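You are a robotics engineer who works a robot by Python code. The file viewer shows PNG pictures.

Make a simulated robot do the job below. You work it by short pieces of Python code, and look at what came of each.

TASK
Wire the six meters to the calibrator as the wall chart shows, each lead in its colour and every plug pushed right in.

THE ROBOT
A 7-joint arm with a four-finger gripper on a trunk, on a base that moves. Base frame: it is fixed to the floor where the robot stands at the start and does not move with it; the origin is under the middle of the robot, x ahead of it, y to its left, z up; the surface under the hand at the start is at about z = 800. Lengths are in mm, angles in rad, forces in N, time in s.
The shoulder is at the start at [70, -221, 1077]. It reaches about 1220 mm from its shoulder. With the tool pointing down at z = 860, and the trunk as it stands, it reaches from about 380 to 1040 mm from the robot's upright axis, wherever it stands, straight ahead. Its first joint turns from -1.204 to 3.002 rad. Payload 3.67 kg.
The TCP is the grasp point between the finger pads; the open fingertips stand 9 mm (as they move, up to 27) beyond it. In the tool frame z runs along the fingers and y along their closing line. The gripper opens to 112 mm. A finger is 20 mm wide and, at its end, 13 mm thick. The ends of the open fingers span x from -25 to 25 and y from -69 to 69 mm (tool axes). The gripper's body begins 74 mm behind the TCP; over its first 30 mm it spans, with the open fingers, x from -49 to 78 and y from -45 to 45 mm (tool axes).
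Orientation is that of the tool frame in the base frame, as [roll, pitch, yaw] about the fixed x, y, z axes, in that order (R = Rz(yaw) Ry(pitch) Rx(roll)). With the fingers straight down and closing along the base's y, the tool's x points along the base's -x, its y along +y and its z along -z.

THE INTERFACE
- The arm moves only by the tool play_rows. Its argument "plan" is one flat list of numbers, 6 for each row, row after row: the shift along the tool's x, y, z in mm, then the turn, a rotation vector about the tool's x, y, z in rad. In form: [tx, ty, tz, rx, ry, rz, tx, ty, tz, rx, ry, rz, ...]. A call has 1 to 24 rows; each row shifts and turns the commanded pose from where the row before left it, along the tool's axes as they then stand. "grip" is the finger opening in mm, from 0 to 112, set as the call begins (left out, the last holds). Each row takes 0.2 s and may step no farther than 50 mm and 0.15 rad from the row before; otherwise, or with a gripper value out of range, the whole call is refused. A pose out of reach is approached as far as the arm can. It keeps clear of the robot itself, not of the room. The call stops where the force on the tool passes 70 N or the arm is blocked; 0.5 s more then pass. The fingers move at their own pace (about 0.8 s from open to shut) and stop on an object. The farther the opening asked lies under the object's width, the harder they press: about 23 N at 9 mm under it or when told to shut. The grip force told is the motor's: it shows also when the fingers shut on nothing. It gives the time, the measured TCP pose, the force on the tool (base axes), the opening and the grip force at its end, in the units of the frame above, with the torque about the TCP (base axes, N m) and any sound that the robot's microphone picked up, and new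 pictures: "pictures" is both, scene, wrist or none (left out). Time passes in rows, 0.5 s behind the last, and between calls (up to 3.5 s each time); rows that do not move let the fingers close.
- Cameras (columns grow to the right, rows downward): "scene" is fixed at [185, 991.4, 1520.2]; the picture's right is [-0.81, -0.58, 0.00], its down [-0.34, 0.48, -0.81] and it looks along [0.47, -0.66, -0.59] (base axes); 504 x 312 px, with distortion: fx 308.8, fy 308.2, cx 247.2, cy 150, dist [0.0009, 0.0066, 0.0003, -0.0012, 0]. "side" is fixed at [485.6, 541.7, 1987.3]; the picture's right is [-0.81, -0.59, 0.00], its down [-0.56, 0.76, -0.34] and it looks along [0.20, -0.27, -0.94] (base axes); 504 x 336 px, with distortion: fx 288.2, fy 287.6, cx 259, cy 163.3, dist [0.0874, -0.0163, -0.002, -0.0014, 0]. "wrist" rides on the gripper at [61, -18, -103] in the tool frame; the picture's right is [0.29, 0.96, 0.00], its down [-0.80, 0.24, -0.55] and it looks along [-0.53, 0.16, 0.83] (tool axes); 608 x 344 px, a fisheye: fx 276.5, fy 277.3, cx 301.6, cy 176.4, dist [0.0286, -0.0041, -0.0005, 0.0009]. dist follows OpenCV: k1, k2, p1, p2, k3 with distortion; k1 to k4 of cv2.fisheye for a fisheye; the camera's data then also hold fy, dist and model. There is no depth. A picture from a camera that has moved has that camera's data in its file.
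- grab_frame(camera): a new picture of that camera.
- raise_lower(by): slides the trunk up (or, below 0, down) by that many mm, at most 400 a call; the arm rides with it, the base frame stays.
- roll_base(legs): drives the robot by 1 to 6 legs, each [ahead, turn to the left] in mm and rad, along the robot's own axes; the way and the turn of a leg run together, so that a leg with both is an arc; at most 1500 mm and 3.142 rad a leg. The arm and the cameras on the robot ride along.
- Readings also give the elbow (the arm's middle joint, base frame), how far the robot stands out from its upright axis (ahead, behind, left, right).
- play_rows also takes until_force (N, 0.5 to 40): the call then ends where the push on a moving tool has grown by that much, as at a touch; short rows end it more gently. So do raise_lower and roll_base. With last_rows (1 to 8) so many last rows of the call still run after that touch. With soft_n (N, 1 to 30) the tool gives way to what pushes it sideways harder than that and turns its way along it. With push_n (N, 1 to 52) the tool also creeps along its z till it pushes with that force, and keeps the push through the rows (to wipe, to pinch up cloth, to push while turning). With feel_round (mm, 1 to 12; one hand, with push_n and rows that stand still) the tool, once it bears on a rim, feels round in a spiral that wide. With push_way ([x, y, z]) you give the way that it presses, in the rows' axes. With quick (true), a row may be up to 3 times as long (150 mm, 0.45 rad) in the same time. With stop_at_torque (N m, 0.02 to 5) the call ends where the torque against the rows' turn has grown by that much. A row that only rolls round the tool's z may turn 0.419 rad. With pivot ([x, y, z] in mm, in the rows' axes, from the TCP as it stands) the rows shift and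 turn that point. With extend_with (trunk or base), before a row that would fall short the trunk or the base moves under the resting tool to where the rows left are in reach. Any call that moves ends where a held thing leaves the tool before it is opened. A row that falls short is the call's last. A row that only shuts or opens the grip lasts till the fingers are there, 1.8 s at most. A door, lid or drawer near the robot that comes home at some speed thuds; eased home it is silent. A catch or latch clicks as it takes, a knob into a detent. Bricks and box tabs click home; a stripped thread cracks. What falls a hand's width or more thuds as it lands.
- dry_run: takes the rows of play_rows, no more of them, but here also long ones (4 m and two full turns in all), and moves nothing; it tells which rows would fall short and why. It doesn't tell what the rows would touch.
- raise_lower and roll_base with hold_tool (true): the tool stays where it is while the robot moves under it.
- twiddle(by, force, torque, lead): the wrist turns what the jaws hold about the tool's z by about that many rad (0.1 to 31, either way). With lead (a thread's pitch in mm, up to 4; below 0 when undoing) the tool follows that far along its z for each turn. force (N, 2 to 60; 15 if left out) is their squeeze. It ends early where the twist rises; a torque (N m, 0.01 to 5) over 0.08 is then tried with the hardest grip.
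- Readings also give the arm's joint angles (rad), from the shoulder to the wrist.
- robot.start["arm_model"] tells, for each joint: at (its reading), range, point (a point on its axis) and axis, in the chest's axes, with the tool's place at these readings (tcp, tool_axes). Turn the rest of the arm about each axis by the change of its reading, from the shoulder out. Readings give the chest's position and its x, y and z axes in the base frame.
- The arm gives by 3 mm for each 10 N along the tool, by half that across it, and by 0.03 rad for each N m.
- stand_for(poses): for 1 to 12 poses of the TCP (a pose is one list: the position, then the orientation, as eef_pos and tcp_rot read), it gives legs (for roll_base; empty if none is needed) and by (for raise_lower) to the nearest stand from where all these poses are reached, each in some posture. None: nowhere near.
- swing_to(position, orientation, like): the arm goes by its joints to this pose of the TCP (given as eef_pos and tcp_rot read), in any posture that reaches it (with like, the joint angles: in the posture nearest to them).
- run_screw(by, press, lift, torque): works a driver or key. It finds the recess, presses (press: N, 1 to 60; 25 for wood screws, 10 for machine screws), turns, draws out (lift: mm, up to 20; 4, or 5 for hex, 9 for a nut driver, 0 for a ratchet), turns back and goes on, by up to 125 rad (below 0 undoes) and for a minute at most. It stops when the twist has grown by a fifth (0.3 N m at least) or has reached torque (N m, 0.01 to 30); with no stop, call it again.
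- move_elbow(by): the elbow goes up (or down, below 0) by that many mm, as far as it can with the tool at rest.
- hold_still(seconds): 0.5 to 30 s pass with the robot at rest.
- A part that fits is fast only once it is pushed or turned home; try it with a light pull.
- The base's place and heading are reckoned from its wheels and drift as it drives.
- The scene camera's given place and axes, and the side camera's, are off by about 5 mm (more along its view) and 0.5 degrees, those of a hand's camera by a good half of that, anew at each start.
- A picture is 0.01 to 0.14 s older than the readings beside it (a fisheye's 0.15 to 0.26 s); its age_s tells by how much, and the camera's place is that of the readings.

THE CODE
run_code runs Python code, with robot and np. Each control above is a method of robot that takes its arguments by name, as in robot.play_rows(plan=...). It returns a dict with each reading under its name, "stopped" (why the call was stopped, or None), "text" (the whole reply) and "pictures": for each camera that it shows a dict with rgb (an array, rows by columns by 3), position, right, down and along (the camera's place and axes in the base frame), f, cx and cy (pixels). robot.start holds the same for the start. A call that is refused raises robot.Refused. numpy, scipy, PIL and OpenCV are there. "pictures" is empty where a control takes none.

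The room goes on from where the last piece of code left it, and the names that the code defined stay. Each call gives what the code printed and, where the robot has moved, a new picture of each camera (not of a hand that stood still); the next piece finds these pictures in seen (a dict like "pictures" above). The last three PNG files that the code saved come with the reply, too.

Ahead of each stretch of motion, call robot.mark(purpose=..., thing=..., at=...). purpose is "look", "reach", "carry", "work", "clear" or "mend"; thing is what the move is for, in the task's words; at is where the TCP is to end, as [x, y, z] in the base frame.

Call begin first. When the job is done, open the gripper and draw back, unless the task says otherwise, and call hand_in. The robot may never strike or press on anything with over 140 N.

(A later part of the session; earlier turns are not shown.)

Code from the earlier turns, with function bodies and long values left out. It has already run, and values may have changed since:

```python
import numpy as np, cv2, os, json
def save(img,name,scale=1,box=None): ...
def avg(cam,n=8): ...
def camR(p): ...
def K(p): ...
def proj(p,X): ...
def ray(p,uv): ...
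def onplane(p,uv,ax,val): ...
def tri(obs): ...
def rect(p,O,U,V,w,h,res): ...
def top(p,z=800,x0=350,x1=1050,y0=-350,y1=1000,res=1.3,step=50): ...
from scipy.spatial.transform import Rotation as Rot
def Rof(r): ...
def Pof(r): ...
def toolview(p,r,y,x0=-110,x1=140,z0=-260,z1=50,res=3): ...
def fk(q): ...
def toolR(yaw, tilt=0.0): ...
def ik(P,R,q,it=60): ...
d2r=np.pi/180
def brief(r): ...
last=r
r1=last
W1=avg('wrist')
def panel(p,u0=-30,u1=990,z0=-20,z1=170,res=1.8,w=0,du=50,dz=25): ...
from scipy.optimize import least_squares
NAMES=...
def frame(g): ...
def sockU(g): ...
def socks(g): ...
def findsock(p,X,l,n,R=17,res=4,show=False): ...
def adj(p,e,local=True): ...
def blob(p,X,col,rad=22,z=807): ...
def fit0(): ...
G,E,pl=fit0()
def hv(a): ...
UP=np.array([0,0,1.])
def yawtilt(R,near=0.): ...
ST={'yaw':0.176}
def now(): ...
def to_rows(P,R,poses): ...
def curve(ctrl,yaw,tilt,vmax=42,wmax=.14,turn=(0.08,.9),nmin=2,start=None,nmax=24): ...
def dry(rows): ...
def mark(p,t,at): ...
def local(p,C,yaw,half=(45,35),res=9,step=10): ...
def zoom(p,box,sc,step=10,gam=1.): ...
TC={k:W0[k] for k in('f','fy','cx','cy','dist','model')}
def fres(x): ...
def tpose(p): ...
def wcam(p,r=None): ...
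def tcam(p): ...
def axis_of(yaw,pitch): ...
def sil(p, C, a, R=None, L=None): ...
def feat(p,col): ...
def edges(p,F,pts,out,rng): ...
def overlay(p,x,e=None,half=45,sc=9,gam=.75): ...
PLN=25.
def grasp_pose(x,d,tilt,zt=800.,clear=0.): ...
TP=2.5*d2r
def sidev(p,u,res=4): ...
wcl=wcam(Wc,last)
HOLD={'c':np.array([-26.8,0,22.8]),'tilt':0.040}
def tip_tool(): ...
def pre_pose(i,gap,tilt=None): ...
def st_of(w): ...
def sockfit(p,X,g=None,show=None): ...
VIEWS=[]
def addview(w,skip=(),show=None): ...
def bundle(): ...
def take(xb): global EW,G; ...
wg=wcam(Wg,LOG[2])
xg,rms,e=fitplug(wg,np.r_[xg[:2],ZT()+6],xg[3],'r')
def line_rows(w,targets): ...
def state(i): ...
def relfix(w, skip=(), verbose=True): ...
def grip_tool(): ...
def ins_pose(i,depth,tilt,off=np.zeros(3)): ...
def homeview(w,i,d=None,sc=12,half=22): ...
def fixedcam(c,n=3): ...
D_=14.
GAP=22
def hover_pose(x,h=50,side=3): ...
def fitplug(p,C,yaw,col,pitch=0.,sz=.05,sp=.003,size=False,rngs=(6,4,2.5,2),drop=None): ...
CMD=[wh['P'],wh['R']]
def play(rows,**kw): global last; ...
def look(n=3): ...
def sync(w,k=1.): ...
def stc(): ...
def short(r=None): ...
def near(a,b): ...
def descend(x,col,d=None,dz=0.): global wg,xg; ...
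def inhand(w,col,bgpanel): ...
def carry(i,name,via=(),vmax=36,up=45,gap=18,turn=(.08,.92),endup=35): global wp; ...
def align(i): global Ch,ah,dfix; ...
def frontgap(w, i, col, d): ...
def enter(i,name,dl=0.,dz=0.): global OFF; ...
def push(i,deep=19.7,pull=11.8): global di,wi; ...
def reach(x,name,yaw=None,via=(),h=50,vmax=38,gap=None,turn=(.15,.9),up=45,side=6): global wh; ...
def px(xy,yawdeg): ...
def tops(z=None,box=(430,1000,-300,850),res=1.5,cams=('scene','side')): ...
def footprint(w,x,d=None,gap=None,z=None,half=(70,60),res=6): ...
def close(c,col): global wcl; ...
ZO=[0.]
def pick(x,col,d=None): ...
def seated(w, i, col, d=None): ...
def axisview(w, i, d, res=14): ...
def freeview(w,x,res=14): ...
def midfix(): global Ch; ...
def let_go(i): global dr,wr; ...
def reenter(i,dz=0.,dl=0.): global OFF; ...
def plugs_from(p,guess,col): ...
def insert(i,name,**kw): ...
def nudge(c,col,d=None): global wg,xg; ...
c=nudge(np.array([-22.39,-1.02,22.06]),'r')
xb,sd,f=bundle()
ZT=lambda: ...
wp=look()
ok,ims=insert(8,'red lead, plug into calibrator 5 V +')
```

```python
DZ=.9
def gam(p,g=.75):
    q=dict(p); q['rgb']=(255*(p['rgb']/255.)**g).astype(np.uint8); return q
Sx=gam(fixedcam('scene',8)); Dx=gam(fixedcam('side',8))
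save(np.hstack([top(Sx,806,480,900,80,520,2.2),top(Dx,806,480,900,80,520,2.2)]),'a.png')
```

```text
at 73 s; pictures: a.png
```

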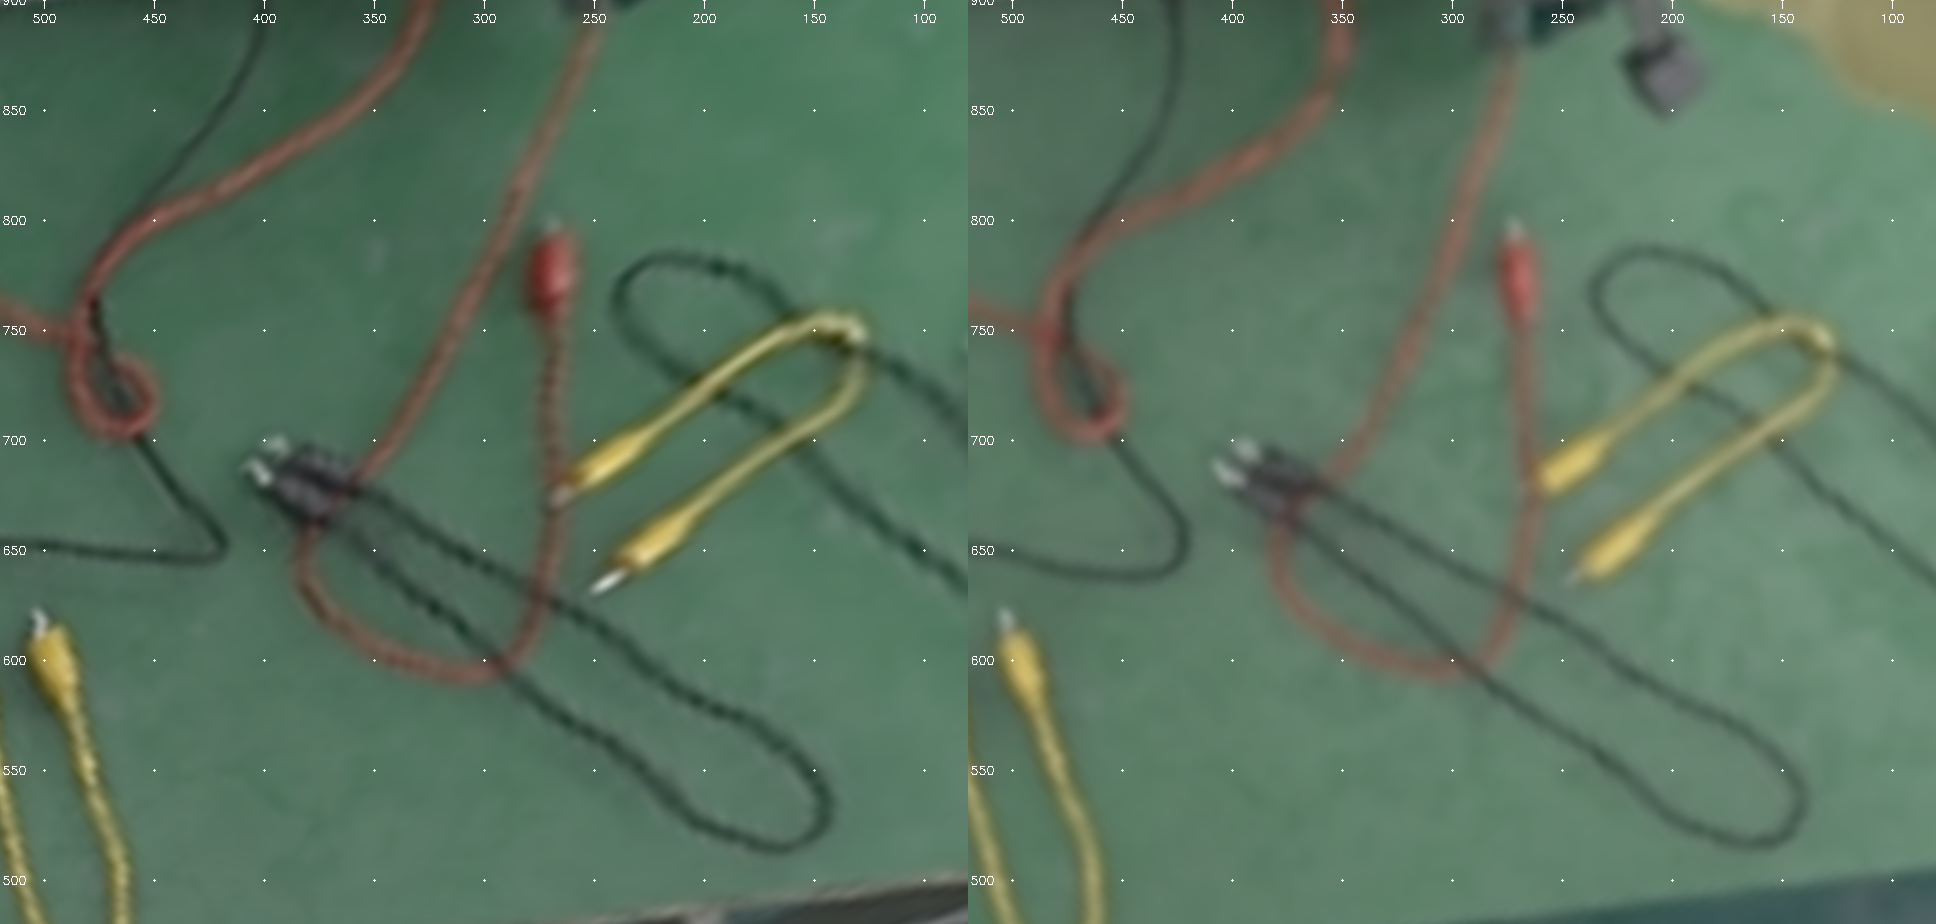

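```python
W1c=wcam(W1,r1)
def sync(w,k=None):
    dP=w['P']-CMD[0]; dR=Rot.from_matrix(w['R']@CMD[1].T).as_rotvec()
    print('  track err',np.round(dP,2),np.round(dR,4))
    if k is None: k=.9 if np.linalg.norm(dP)>1.5 else .6
    CMD[0]=CMD[0]+k*dP; CMD[1]=Rot.from_rotvec(dR*k).as_matrix()@CMD[1]
def reach(x,name,yaw=None,via=(),h=20,vmax=38,gap=None,turn=(.15,.88),up=45,side=3,fwd=0,above=45):
    global wh
    yaw=x[3] if yaw is None else yaw
    Hh,Pg=hover_pose(x,h,side); Hh=Hh+hv(x[3])*fwd; o,l,n=frame(G); P0=CMD[0]
    ctrl=[P0+UP*up*.6-n*6,P0+UP*(up+15)-n*35]+list(via)+[Hh+UP*above,Hh]
    rows,ps=curve(ctrl,yaw,TP,vmax=vmax,start=stc(),turn=turn)
    t=dry(rows)
    if 'every row' not in t: print(t); return False
    if len(rows)>24:
        k=max(5,len(rows)-24)
        play(rows[:k],grip=gap or GAP); mark('reach',name,Pg); play(rows[k:])
    else:
        mark('reach',name,Pg); play(rows,grip=gap or GAP)
    short(); wh=look(); sync(wh); return True
def descend(x,col,d=None,dz=0.):
    global wg,xg
    Pg,Rg=grasp_pose(x,d or D_,TP,ZT()); Pg=Pg+UP*(dz+.3); h=CMD[0][2]-Pg[2]
    rows,ps=curve([Pg+UP*h*.5,Pg],near(x[3],ST['yaw']),TP,vmax=14 if h>30 else 9,start=stc(),turn=(0,.65))
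    play(rows); short(); wg=look()
    xg,rms,e=fitplug(wg,x[:3],x[3],col,pitch=x[4],rngs=(4,2.5,2))
    c=wg['R'].T@(xg[:3]-wg['P']); print('  plug in tool',np.round(c,2),rms,'dyaw',round(near(xg[3]-yawtilt(wg['R'])[0],0),3),'z',round(wg['P'][2],2),'aim',round(Pg[2],2))
    return c,e
D_=13.3
x0,e=plugs_from(W1c,(595,494.4,15),'y')
im=let_go(8)
if reach(x0,'yellow lead A1-A2, first plug',via=[[720,400,935]]):
    x,rms,e=fitplug(wh,x0[:3],x0[3],'y'); print(np.round(x,2),rms,x[3]/d2r)
    save(np.hstack([overlay(wh,x,e,half=60,sc=7),footprint(wh,x)]),'a.png')
save(im,'b.png')
```

```text
plug [599.4 496. ] 18.9 (0.13, 32)
t 73.8 P [888.6, 279.3, 862.1] F [0.0, 0.3, 0.0] M [0.01, 0.03, 0.01] gap 22.2 0.0 q [2.42, 0.22, 0.1, 1.77, -0.42, -0.59, 0.31] []
  seen ['A2-', 'A3+', 'A3-', 'C15+', 'C15-', 'C30+', 'C30-'] shift n/l/z [-0.24  0.97  0.53] res px 0.25
  released gap (np.float64(0.46), np.float64(10.0), np.float64(5.5), 14)
C5+ view from normal 44.9 e1 l/z [0.16 0.99] e2 l/z [ 0.99 -0.16] dist 165
t 77.3 P [575.4, 483.9, 848.1] F [0.1, -0.3, 0.4] M [-0.01, -0.03, 0.0] gap 22.2 0.1 q [2.65, -0.15, 0.42, 2.3, -0.3, -0.31, 0.56] []
  track err [ 0.25  0.32 -0.13] [-0.0013  0.0065  0.0009]
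[596.83 496.38 806.94   0.32  -0.     6.01  25.  ] (0.17, 32) 18.300472018775448
at 77 s; pictures: scene, wrist, side, a.png, b.png
```

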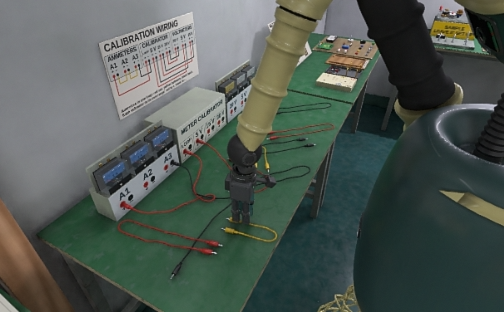

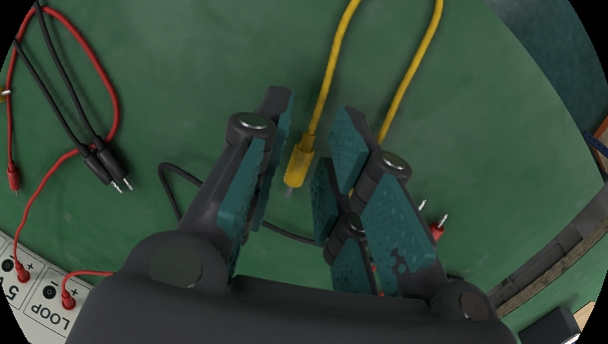

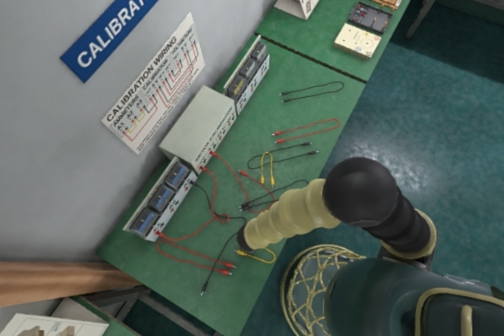

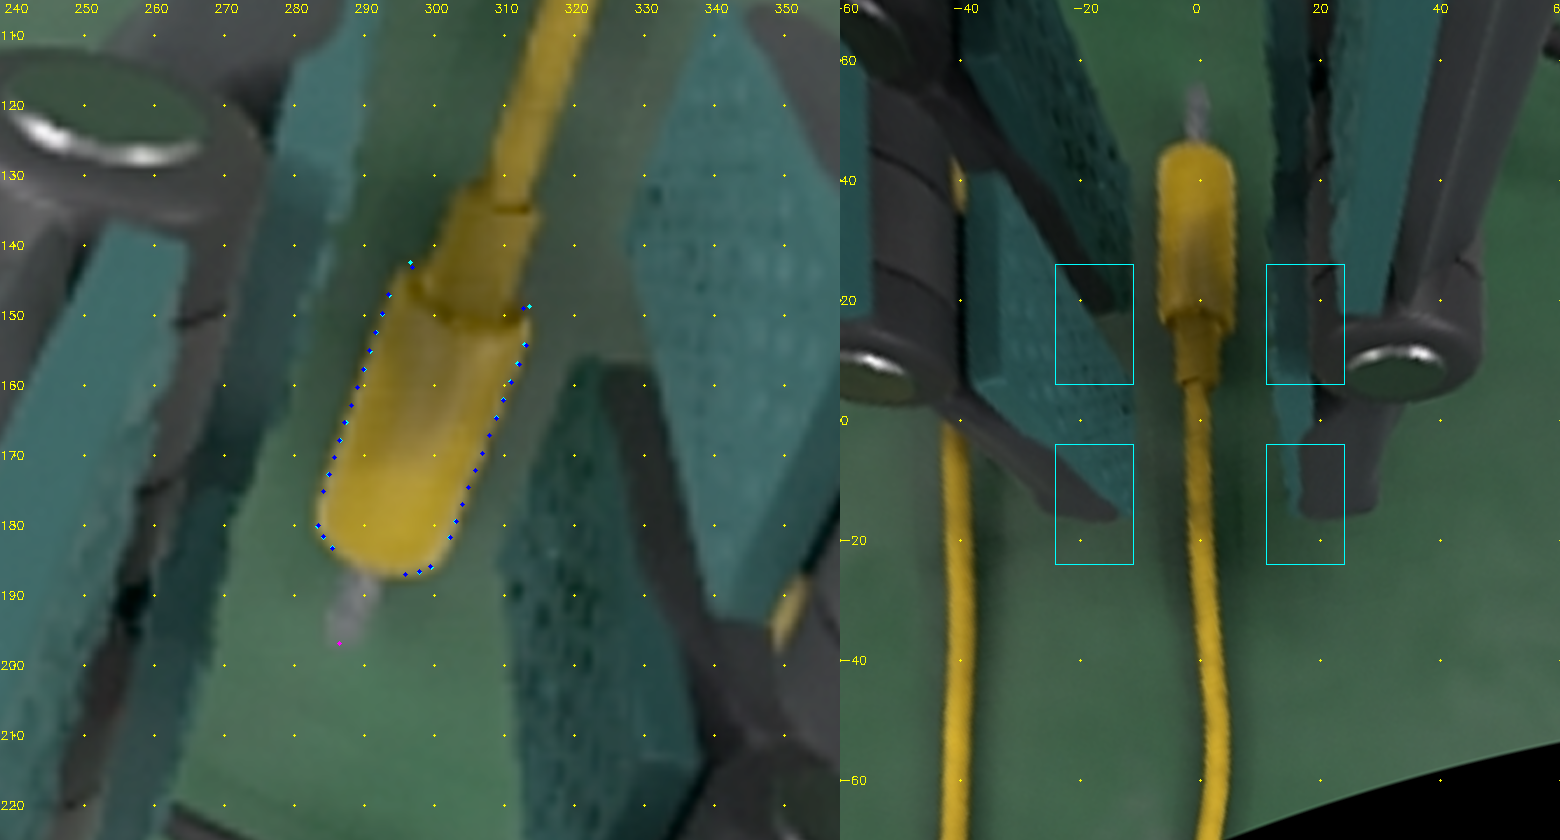

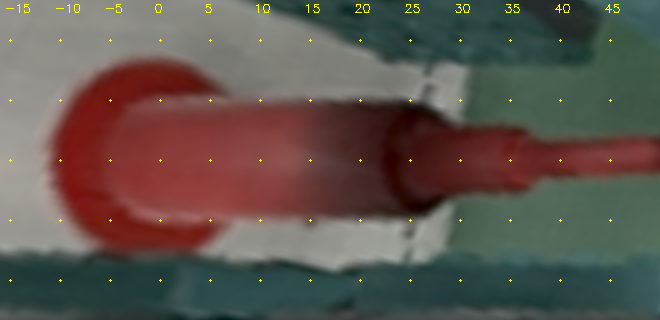

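```python
if pick(x,'y'):
    if carry(2,'yellow lead, plug to A2 +',via=[[680,525,885]],vmax=28,up=45,endup=15):
        save(align(2),'a.png'); sync(wp,0)
        save(axisview(wp,0,dfix),'b.png'); print(frontgap(wp,0,'r',dfix))
        save(top(gam(fixedcam('scene')),806,480,900,380,800,2.2),'c.png')
```

```text
t 78.5 P [570.2, 486.4, 828.8] F [-0.6, 0.2, -0.2] M [0.0, 0.05, -0.04] gap 22.2 0.0 q [2.62, -0.19, 0.42, 2.31, -0.29, -0.26, 0.58] []
  plug in tool [-25.16  -0.94  23.19] (0.14, 28) dyaw 0.012 z 828.97 aim 828.21
t 78.9 P [570.1, 487.4, 829.9] F [0.1, 0.9, 0.7] M [0.04, 0.0, -0.02] gap 12.2 22.7 q [2.62, -0.19, 0.42, 2.31, -0.29, -0.26, 0.58] []
  held [-24.71   0.    23.13] 0.044 zoff 1.64 fz 0.7 by picture [-26.3   -0.13  23.2 ] [-0.999 -0.003  0.044]
t 82.1 P [831.1, 553.5, 863.2] F [-1.7, 0.4, -0.1] M [0.01, -0.01, 0.01] gap 12.2 22.7 q [2.37, -0.12, 0.33, 1.66, -0.25, -0.69, 0.56] []
  seen ['A2+', 'A3+', 'A3-', 'L+'] shift n/l/z [-0.55  0.03  0.16] res px 0.07
  in hand [-26.93  -0.51  23.23] [-0.999 -0.001  0.044] was [-24.71   0.    23.13]
  track err [ 1.19 -1.14 -0.11] [-0.0016  0.004   0.0025]
A1+ view from normal 51.4 e1 l/z [0.7  0.71] e2 l/z [ 0.71 -0.7 ] dist 216
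(np.float64(1.62), np.float64(11.9), np.float64(6.4), 7)
at 82 s; pictures: scene, wrist, side, a.png, b.png, c.png
```

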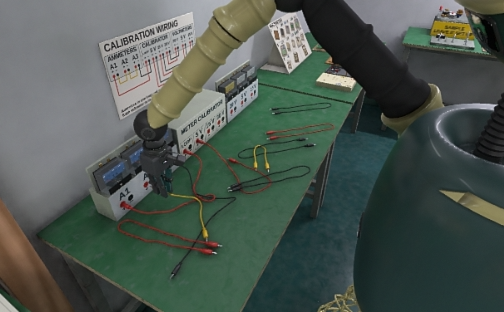

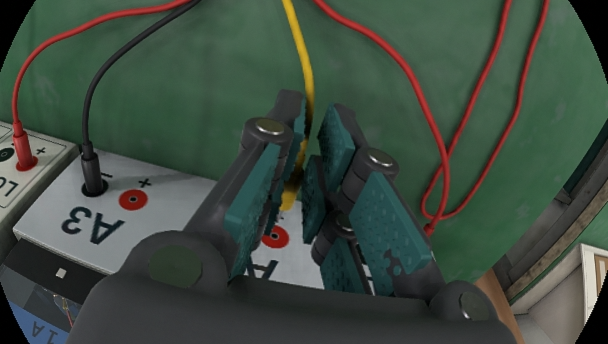

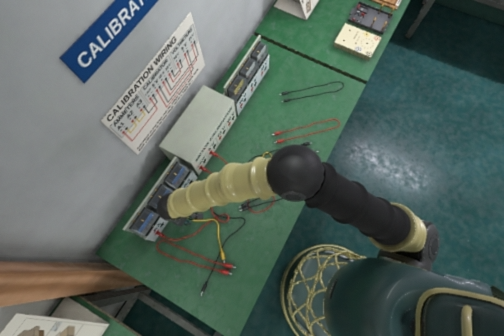

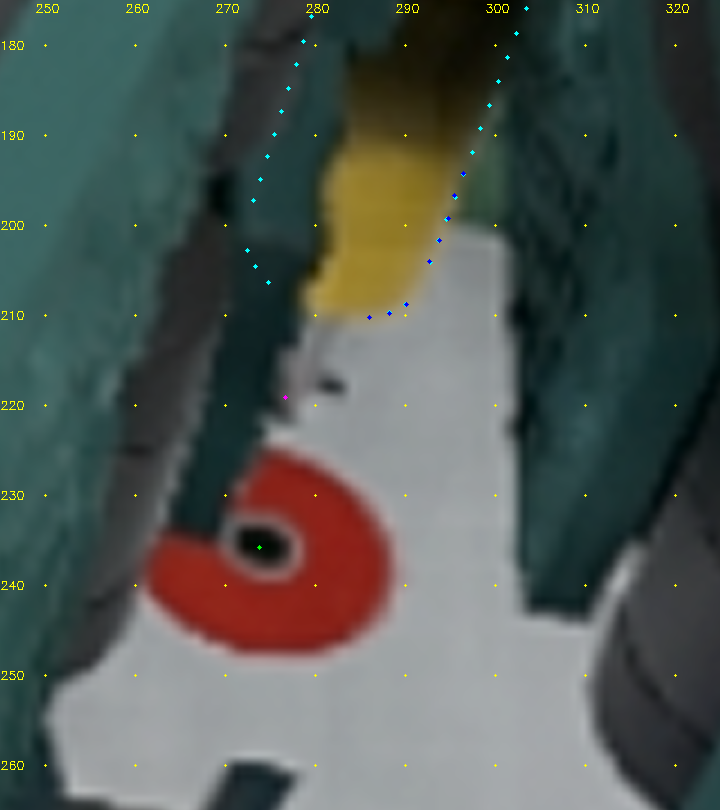

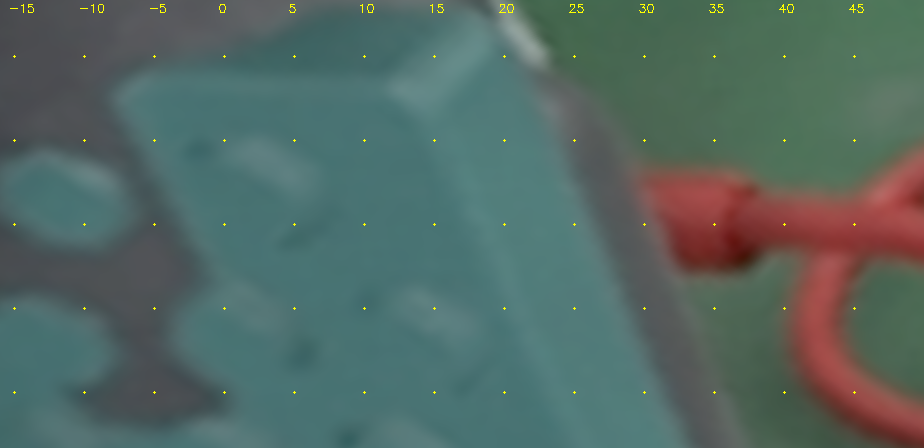

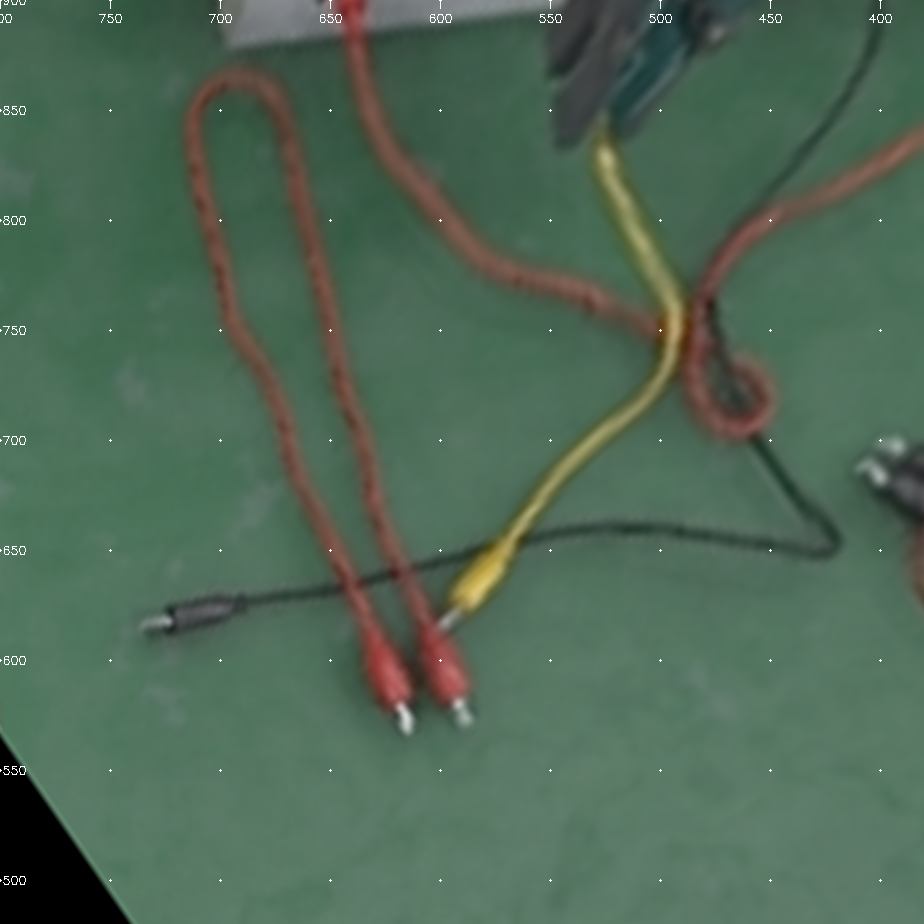

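```python
ok,ims=insert(2,'yellow lead, plug into A2 +')
save(np.hstack(ims),'a.png')
Sx=gam(fixedcam('scene',8)); Dx=gam(fixedcam('side',8))
save(np.hstack([top(Sx,807,560,800,450,680,4),top(Dx,807,560,800,450,680,4)]),'b.png')
```

```text
t 83.9 P [848.9, 557.1, 863.9] F [-3.9, -1.5, 1.2] M [0.0, 0.0, -0.02] gap 12.2 22.5 q [2.35, -0.13, 0.32, 1.61, -0.24, -0.71, 0.55] []
  seen ['A3+', 'A3-', 'L+'] shift n/l/z [-1.01  0.39  0.32] res px 0.15
  tip in/right/up [ 2.07 -0.29  0.91] F [-4.1  1.   1.2]
t 86.1 P [857.9, 558.8, 862.4] F [3.2, 0.6, -1.1] M [-0.04, 0.05, -0.04] gap 12.2 22.4 q [2.36, -0.15, 0.3, 1.62, -0.26, -0.65, 0.56] ['heard: snap']
  seen ['A3+', 'A3-', 'L+'] shift n/l/z [0.17 0.01 0.46] res px 0.17
  T 0.111 tip in/right/up [13.67 -0.47  2.41] F [ 3.2 -0.2 -1.1] Ml -0.054 shoulder gap (np.float64(0.35), np.float64(10.2), np.float64(5.8), 53)
at 86 s; pictures: scene, wrist, side, a.png, b.png
```

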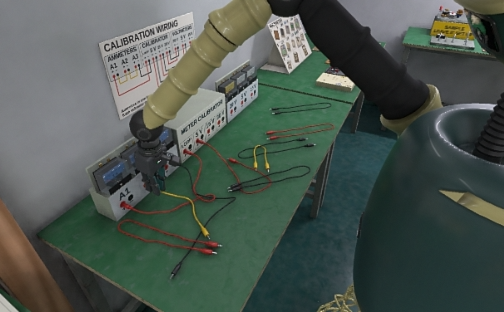

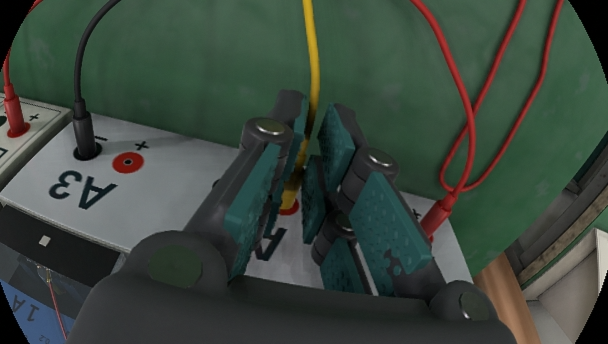

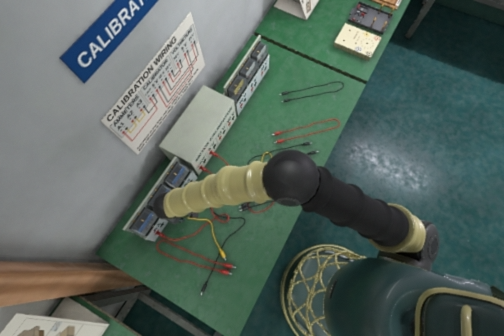

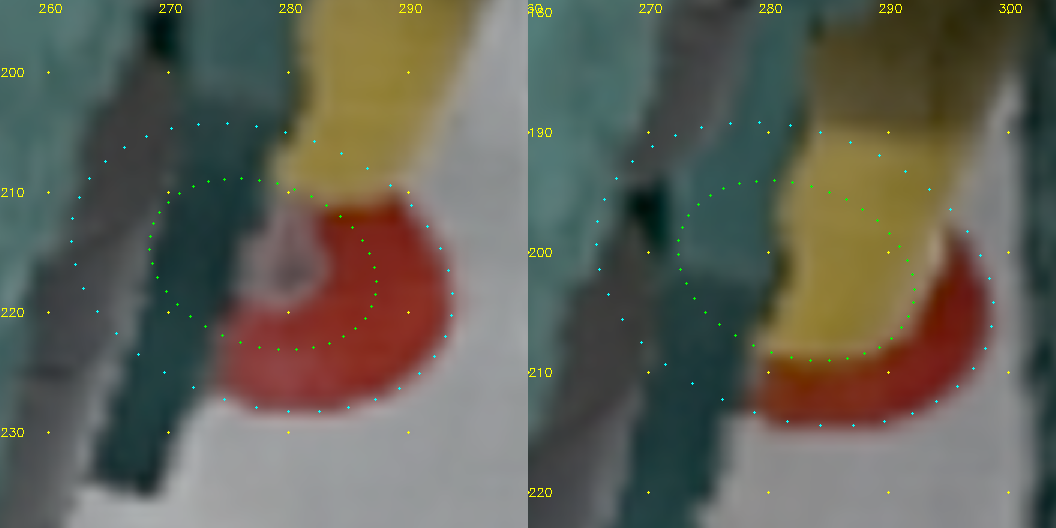

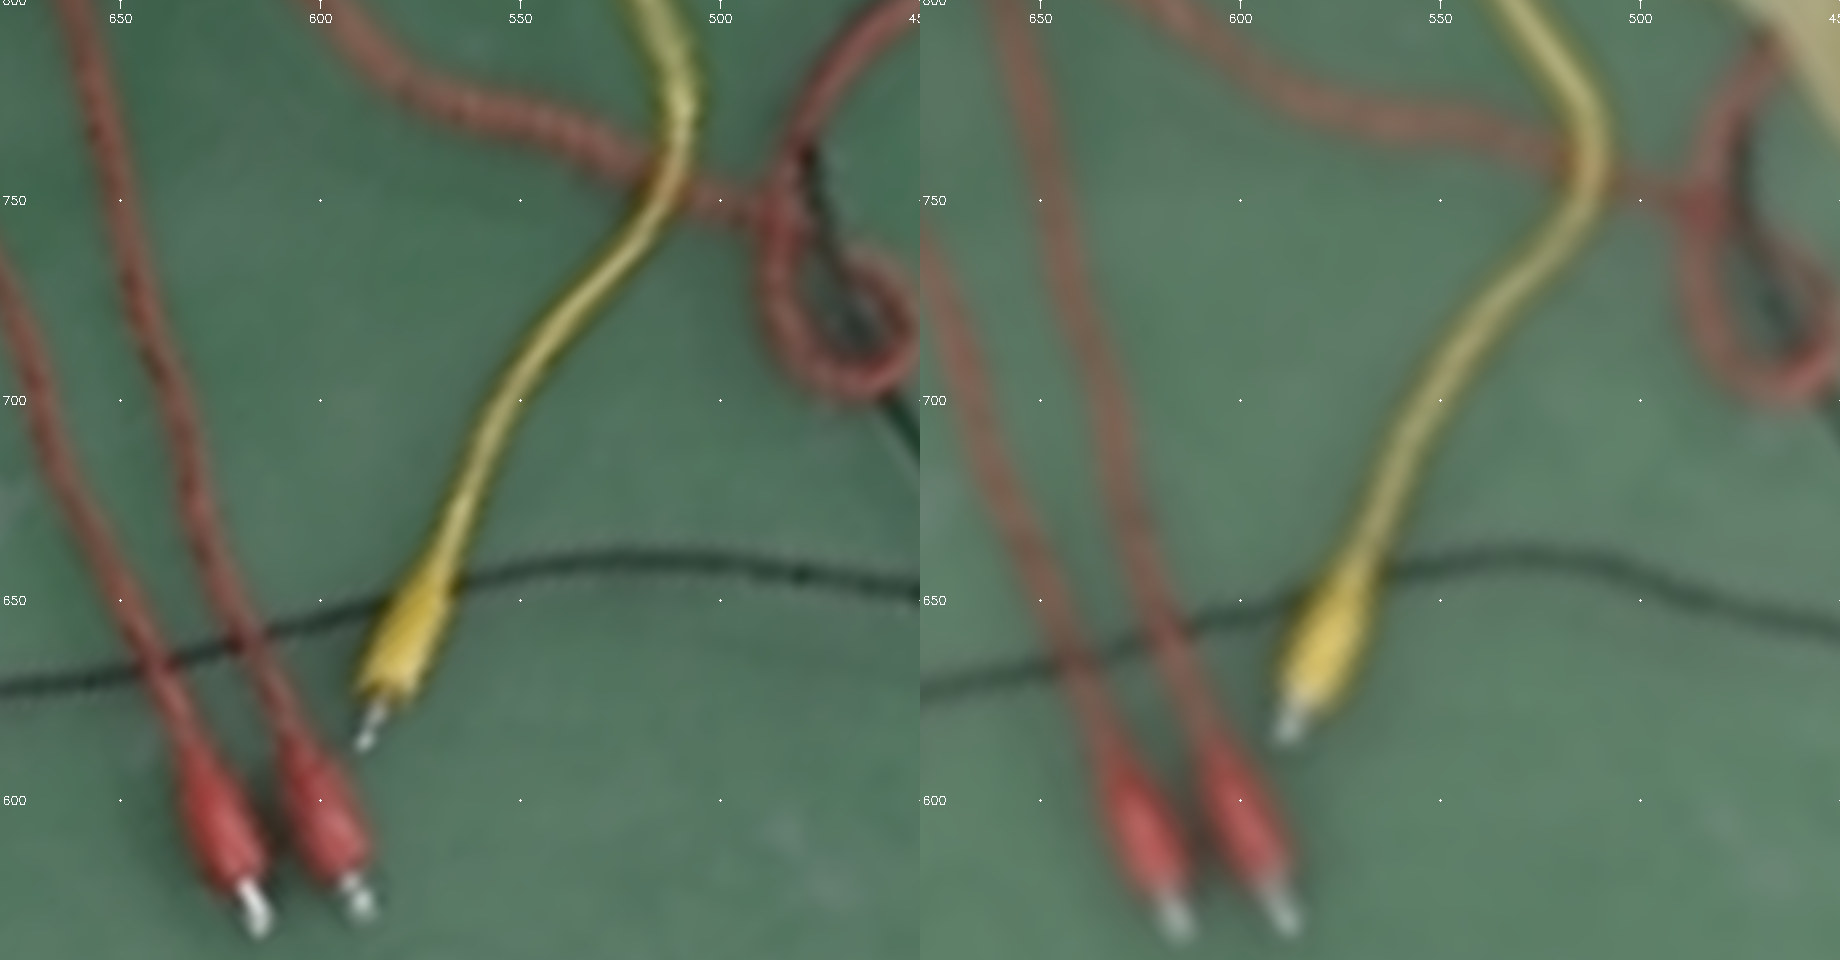

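```python
x0=px((638,579),158); x0[2]+=.9; x0[4]=-.07
im=let_go(2)
if reach(x0,'yellow lead A1-A2, second plug',via=[[720,570,925]],h=45,side=6,above=30,turn=(.1,.92)):
    x,rms,e=fitplug(wh,x0[:3],x0[3],'y',pitch=-.07,rngs=(8,5,3,2)); print(np.round(x,2),rms,x[3]/d2r)
    save(np.hstack([overlay(wh,x,e,half=60,sc=7),footprint(wh,x)]),'a.png')
save(im,'b.png')
```

```text
t 86.7 P [855.7, 558.8, 862.6] F [-0.6, 0.1, -0.2] M [0.01, -0.01, -0.01] gap 22.5 0.0 q [2.36, -0.15, 0.3, 1.62, -0.26, -0.65, 0.56] []
  seen ['A3+', 'A3-', 'L+'] shift n/l/z [ 0.73 -0.14  0.29] res px 0.09
  released gap (np.float64(0.45), np.float64(10.1), np.float64(5.6), 57)
A2+ view from normal 45.5 e1 l/z [0.15 0.99] e2 l/z [ 0.99 -0.15] dist 164
t 92.7 P [664.8, 575.0, 872.5] F [0.8, -0.9, 1.3] M [-0.02, -0.02, 0.01] gap 22.5 0.0 q [2.24, 0.23, 0.84, 1.97, -0.99, -0.89, -1.31] []
  track err [-0.25  0.94  0.02] [-0.0015 -0.     -0.0034]
[638.7  580.05 807.84   2.74  -0.07   6.04  25.  ] (0.13, 31) 157.21271302523576
at 93 s; pictures: scene, wrist, side, a.png, b.png
```

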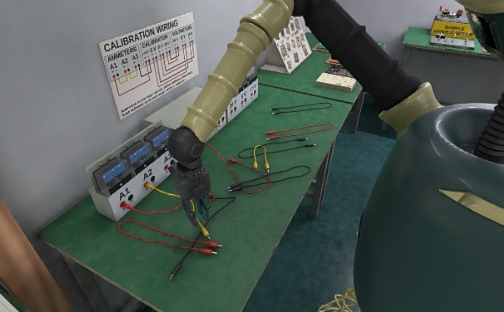

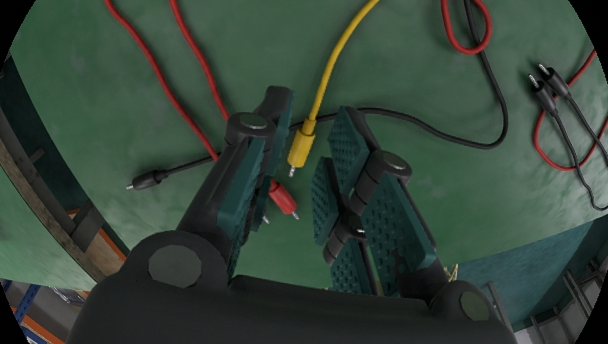

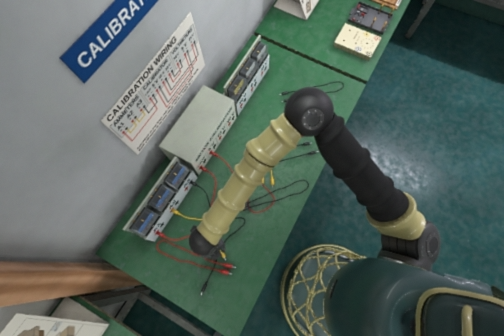

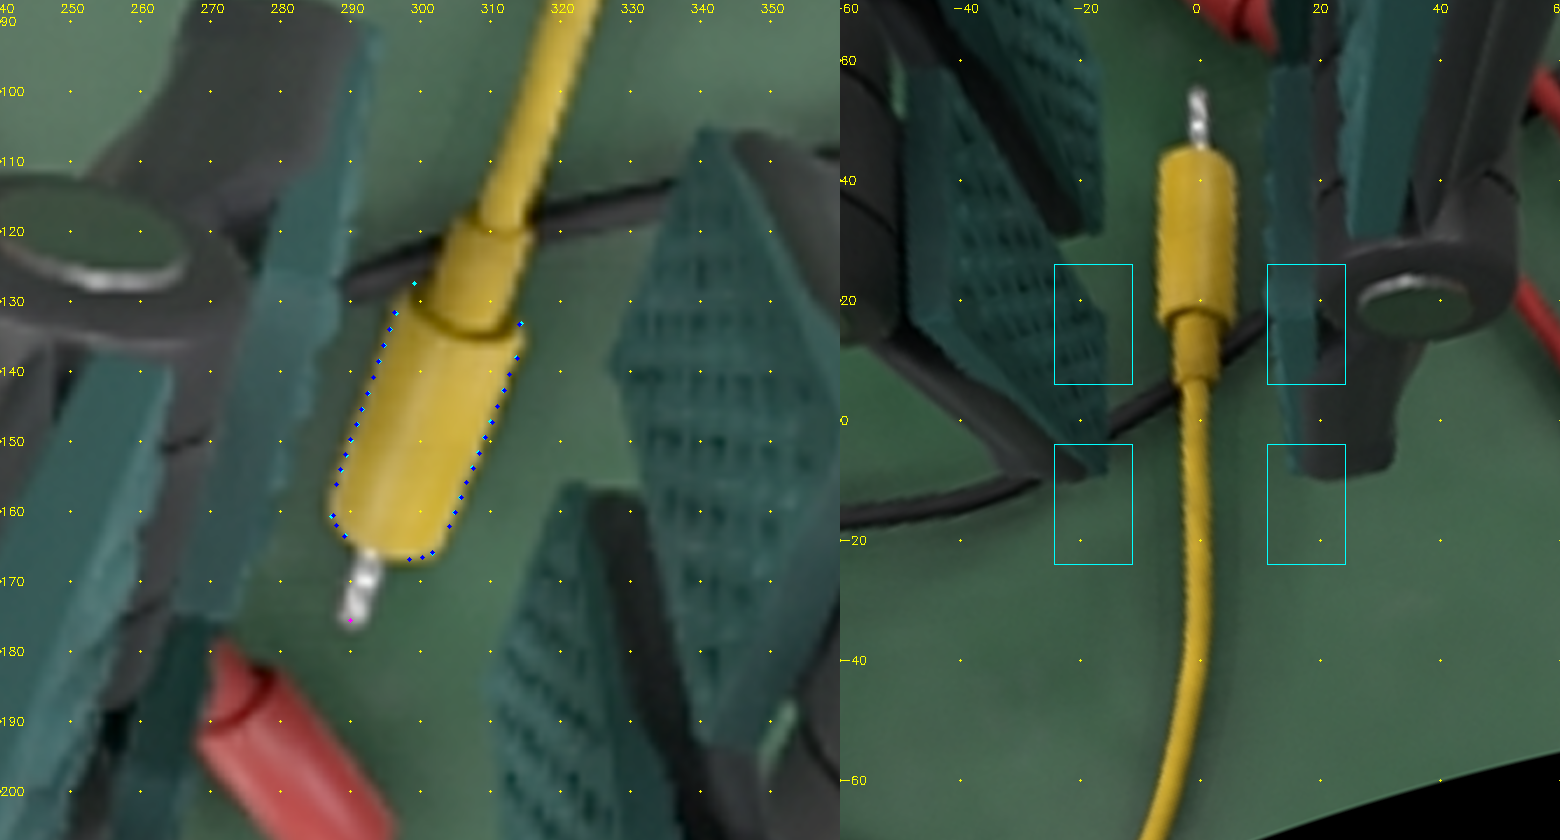

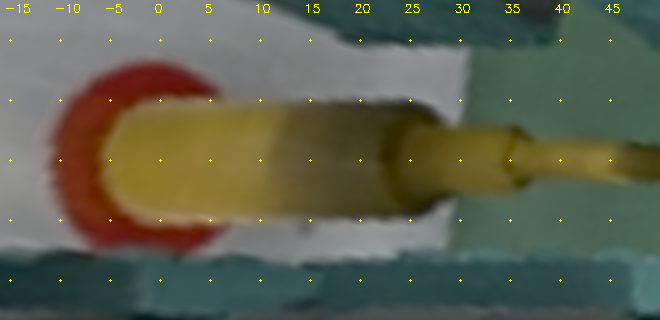

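```python
R_=toolR(x[3],0.); Pg=x[:3]-hv(x[3])*25.5; Pg[2]=835.5
rows,ps=curve([Pg+UP*18,Pg],near(x[3],ST['yaw']),0.,vmax=14,start=stc(),turn=(0,.65))
play(list(rows)+[[0,0,1.2,0,0,0]]*5,until_force=3); short(); wg=look(4)
def fit2(views,x0,col):
    # two or more pictures of one plug: place, height and pitch
    x=x0.copy()
    for rng in(3,2):
        dat=[]
        for p in views:
            xi,_,_=fitplug(p,x[:3],x[3],col,pitch=x[4],rngs=(4,2.5,2)); pts,out=sil(p,xi[:3],axis_of(xi[3],xi[4])); e,nn,st=edges(p,feat(p,col),pts,out,rng); dat.append((p,e,nn,np.clip(st/np.median(st),0,1)))
        def res(y):
            o_=[((proj(p,sil(p,y[:3]+(y[5:8] if k==0 else 0),axis_of(y[3],y[4]))[0])-e)*nn).sum(1)*w/.3 for k,(p,e,nn,w) in enumerate(dat)]
            return np.r_[np.concatenate(o_),y[5:8]/.6,(y[2]-ZT()-6+12.5*y[4])/.3,(y[4]-x0[4])/.03]
        x[:5]=least_squares(res,np.r_[x[:5],0,0,0],loss='cauchy',x_scale=[1,1,1,.05,.05,1,1,1]).x[:5]
    return x
xg=fit2([wh,wg],x,'y'); c=wg['R'].T@(xg[:3]-wg['P']); print(np.round(xg,3),'tool',np.round(c,2),wg['P'],CMD[0])
save(overlay(wg,xg,None,half=70,sc=7),'a.png')
```

```text
STOPPED stopped in row 9: the force on the tool changed by as much as was asked; the commanded pose now lies on the row's line, as far along as the tool got
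t 96.0 P [662.0, 570.9, 831.5] F [-0.1, -0.2, 1.6] M [0.04, 0.04, -0.01] gap 22.5 0.2 q [2.22, 0.18, 0.78, 1.99, -1.07, -0.82, -1.23] []
[639.591 579.841 808.474   2.755  -0.119   6.041  24.998] tool [-24.35   0.84  22.72] [662.41176829 571.27772853 831.18853681] [662.  570.9 831.5]
at 96 s; pictures: scene, wrist, side, a.png
```

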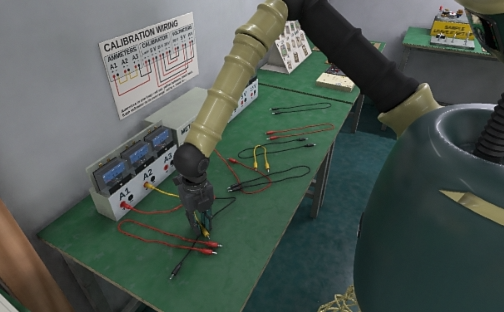

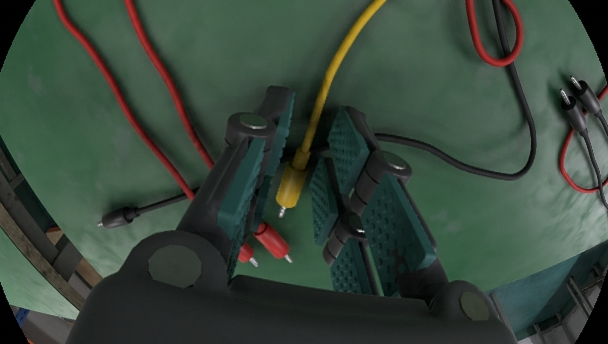

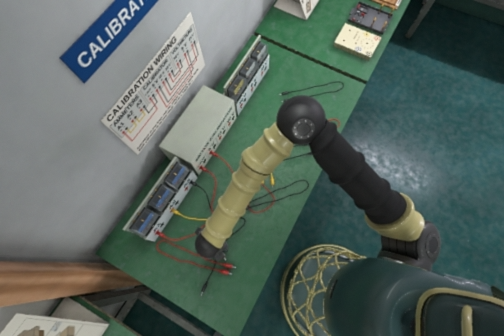

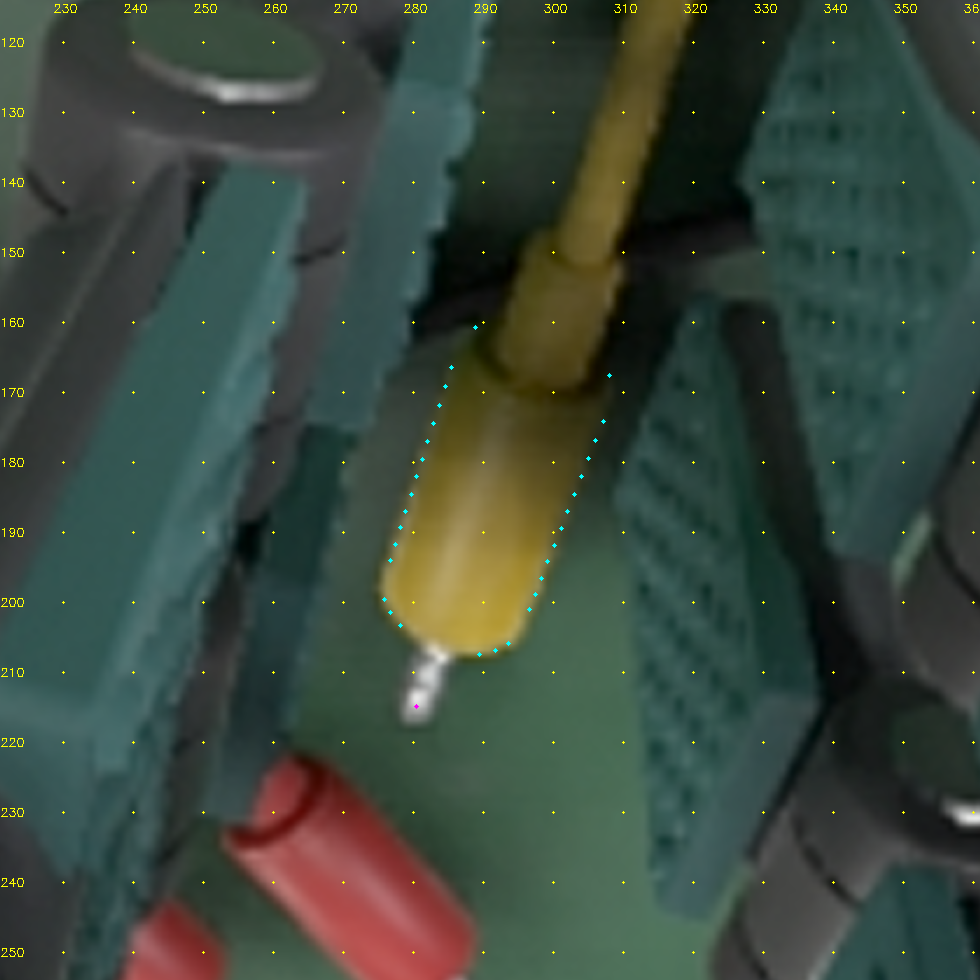

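```python
xg,rms,e=fitplug(wg,[639,580,ZT()+6.3],xg[3],'y',pitch=-.025,rngs=(4,2.5,2)); print(np.round(wg['R'].T@(xg[:3]-wg['P']),2),rms)
CMD[0]=wg['P']-UP*.4; CMD[1]=wg['R']
play([[0,0,.9,0,0,0],[0]*6],grip=0); short(); wcl=look(4); print(wcl['P'],last.get('mean force'))
c2=wcl['R'].T@(xg[:3]-wcl['P']); HOLD.update(c=np.array([c2[0],0,c2[2]]),tilt=yawtilt(wcl['R'])[1]-xg[4],col='y',zoff=0.)
C,a,e=inhand(wcl,'y',False); print(np.round(HOLD['c'],2),HOLD['tilt'],np.round(C,2),a)
save(np.hstack([zoom(q,(255,130,335,230),10,gam=.55) for q in(wg,wcl)]),'a.png')
```

```text
[-24.69   1.01  23.96] (0.09, 29)
t 96.9 P [663.4, 570.4, 830.0] F [-0.1, 0.0, 2.3] M [0.02, 0.11, -0.04] gap 12.4 23.4 q [2.22, 0.19, 0.78, 1.99, -1.07, -0.82, -1.23] []
[662.95173882 571.11172366 830.21869617] None
[-25.18   0.    23.07] 0.028800269378374023 [-24.18  -0.46  23.04] [-0.99957992 -0.00328229  0.02879629]
at 97 s; pictures: scene, wrist, side, a.png
```

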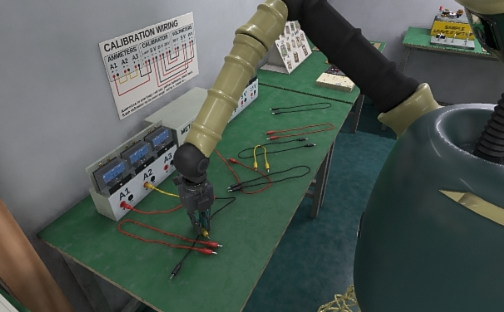

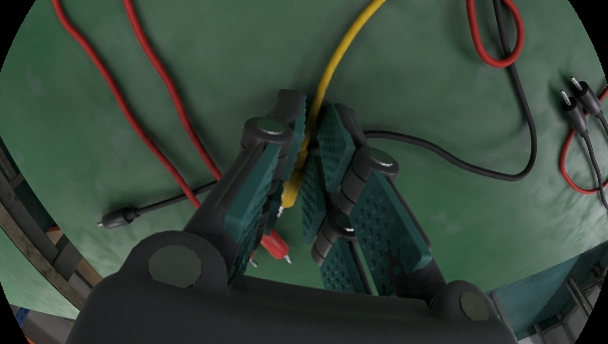

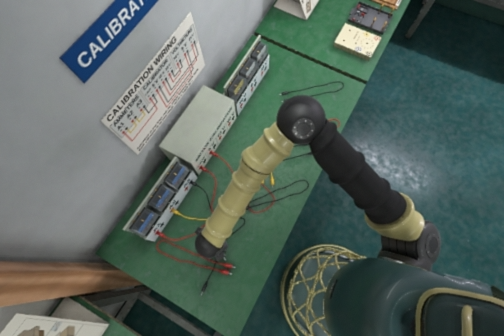

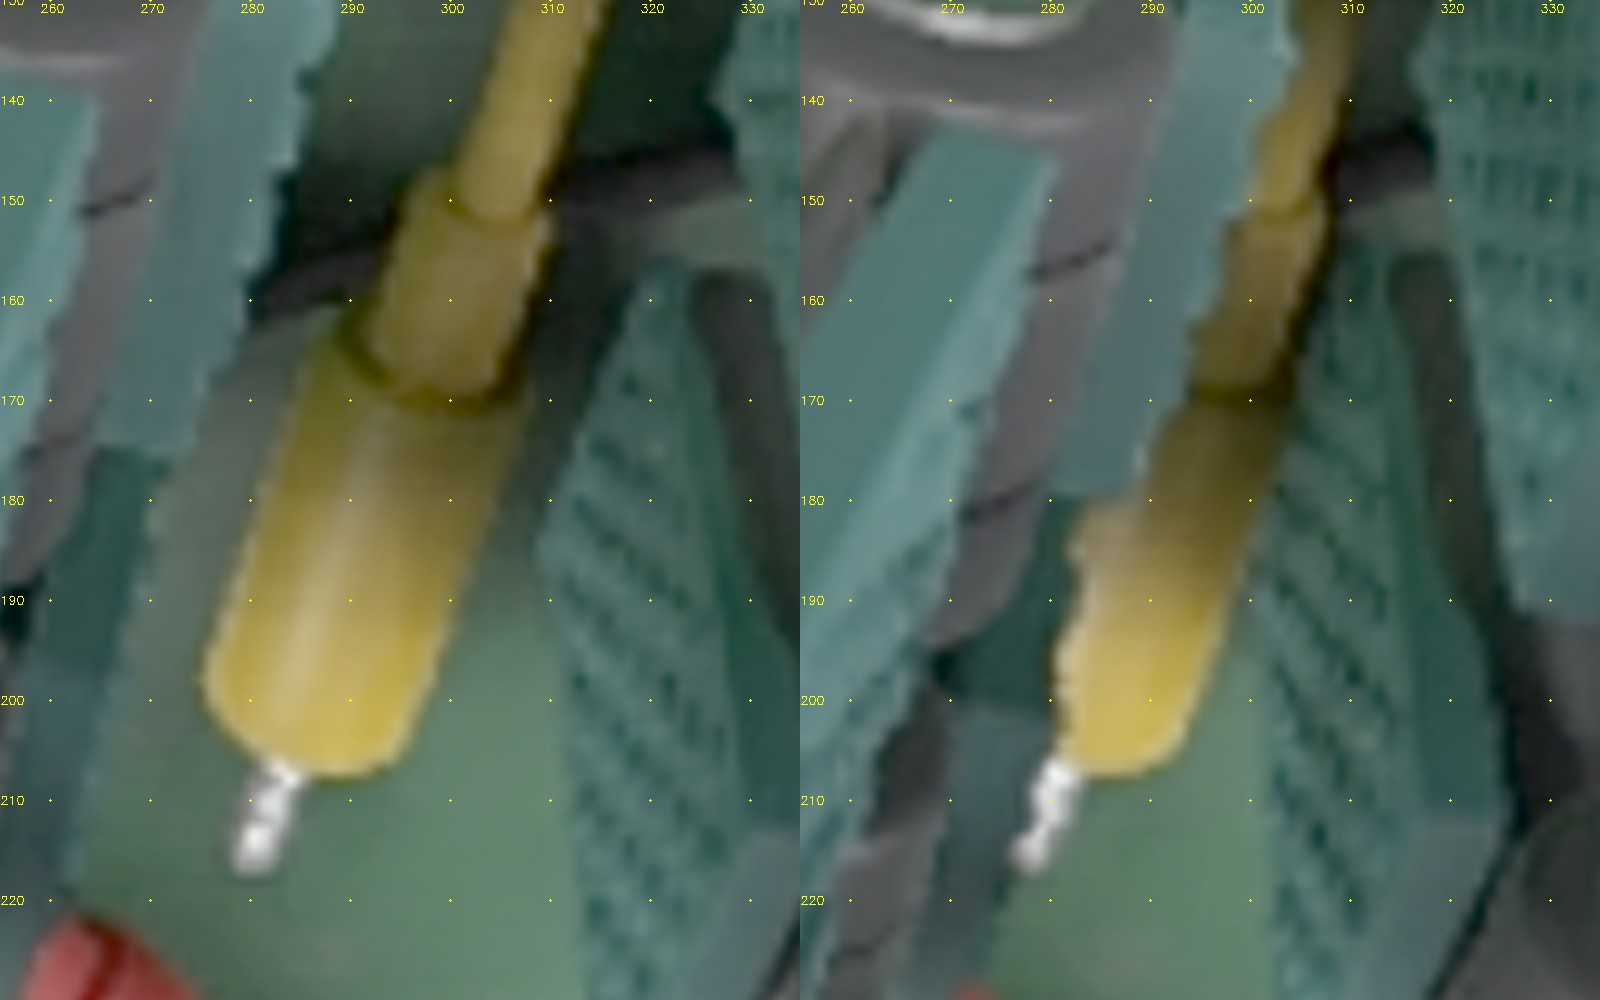

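```python
HOLD['c']=np.array([-24.5,0,23.5])
if carry(1,'yellow lead, plug to A1 -',via=[[720,600,890]],vmax=28,up=50,endup=20,turn=(.07,.93)):
    save(align(1),'a.png'); sync(wp,0)
    save(top(gam(fixedcam('scene')),806,480,900,380,800,2.2),'c.png')
```

```text
t 102.0 P [822.8, 618.6, 864.3] F [-0.1, -0.5, 0.1] M [0.0, 0.0, -0.01] gap 12.4 22.6 q [2.35, -0.2, 0.37, 1.58, -0.22, -0.74, 0.61] []
  seen ['A1-', 'A2+', 'A2-', 'A3+', 'A3-'] shift n/l/z [-1.45  0.96 -0.39] res px 0.24
  in hand [-24.05  -0.34  23.49] [-1.    -0.003  0.029] was [-24.5   0.   23.5]
  track err [ 0.23 -0.54  0.47] [ 0.0039 -0.0045 -0.0004]
at 102 s; pictures: scene, wrist, side, a.png, c.png
```

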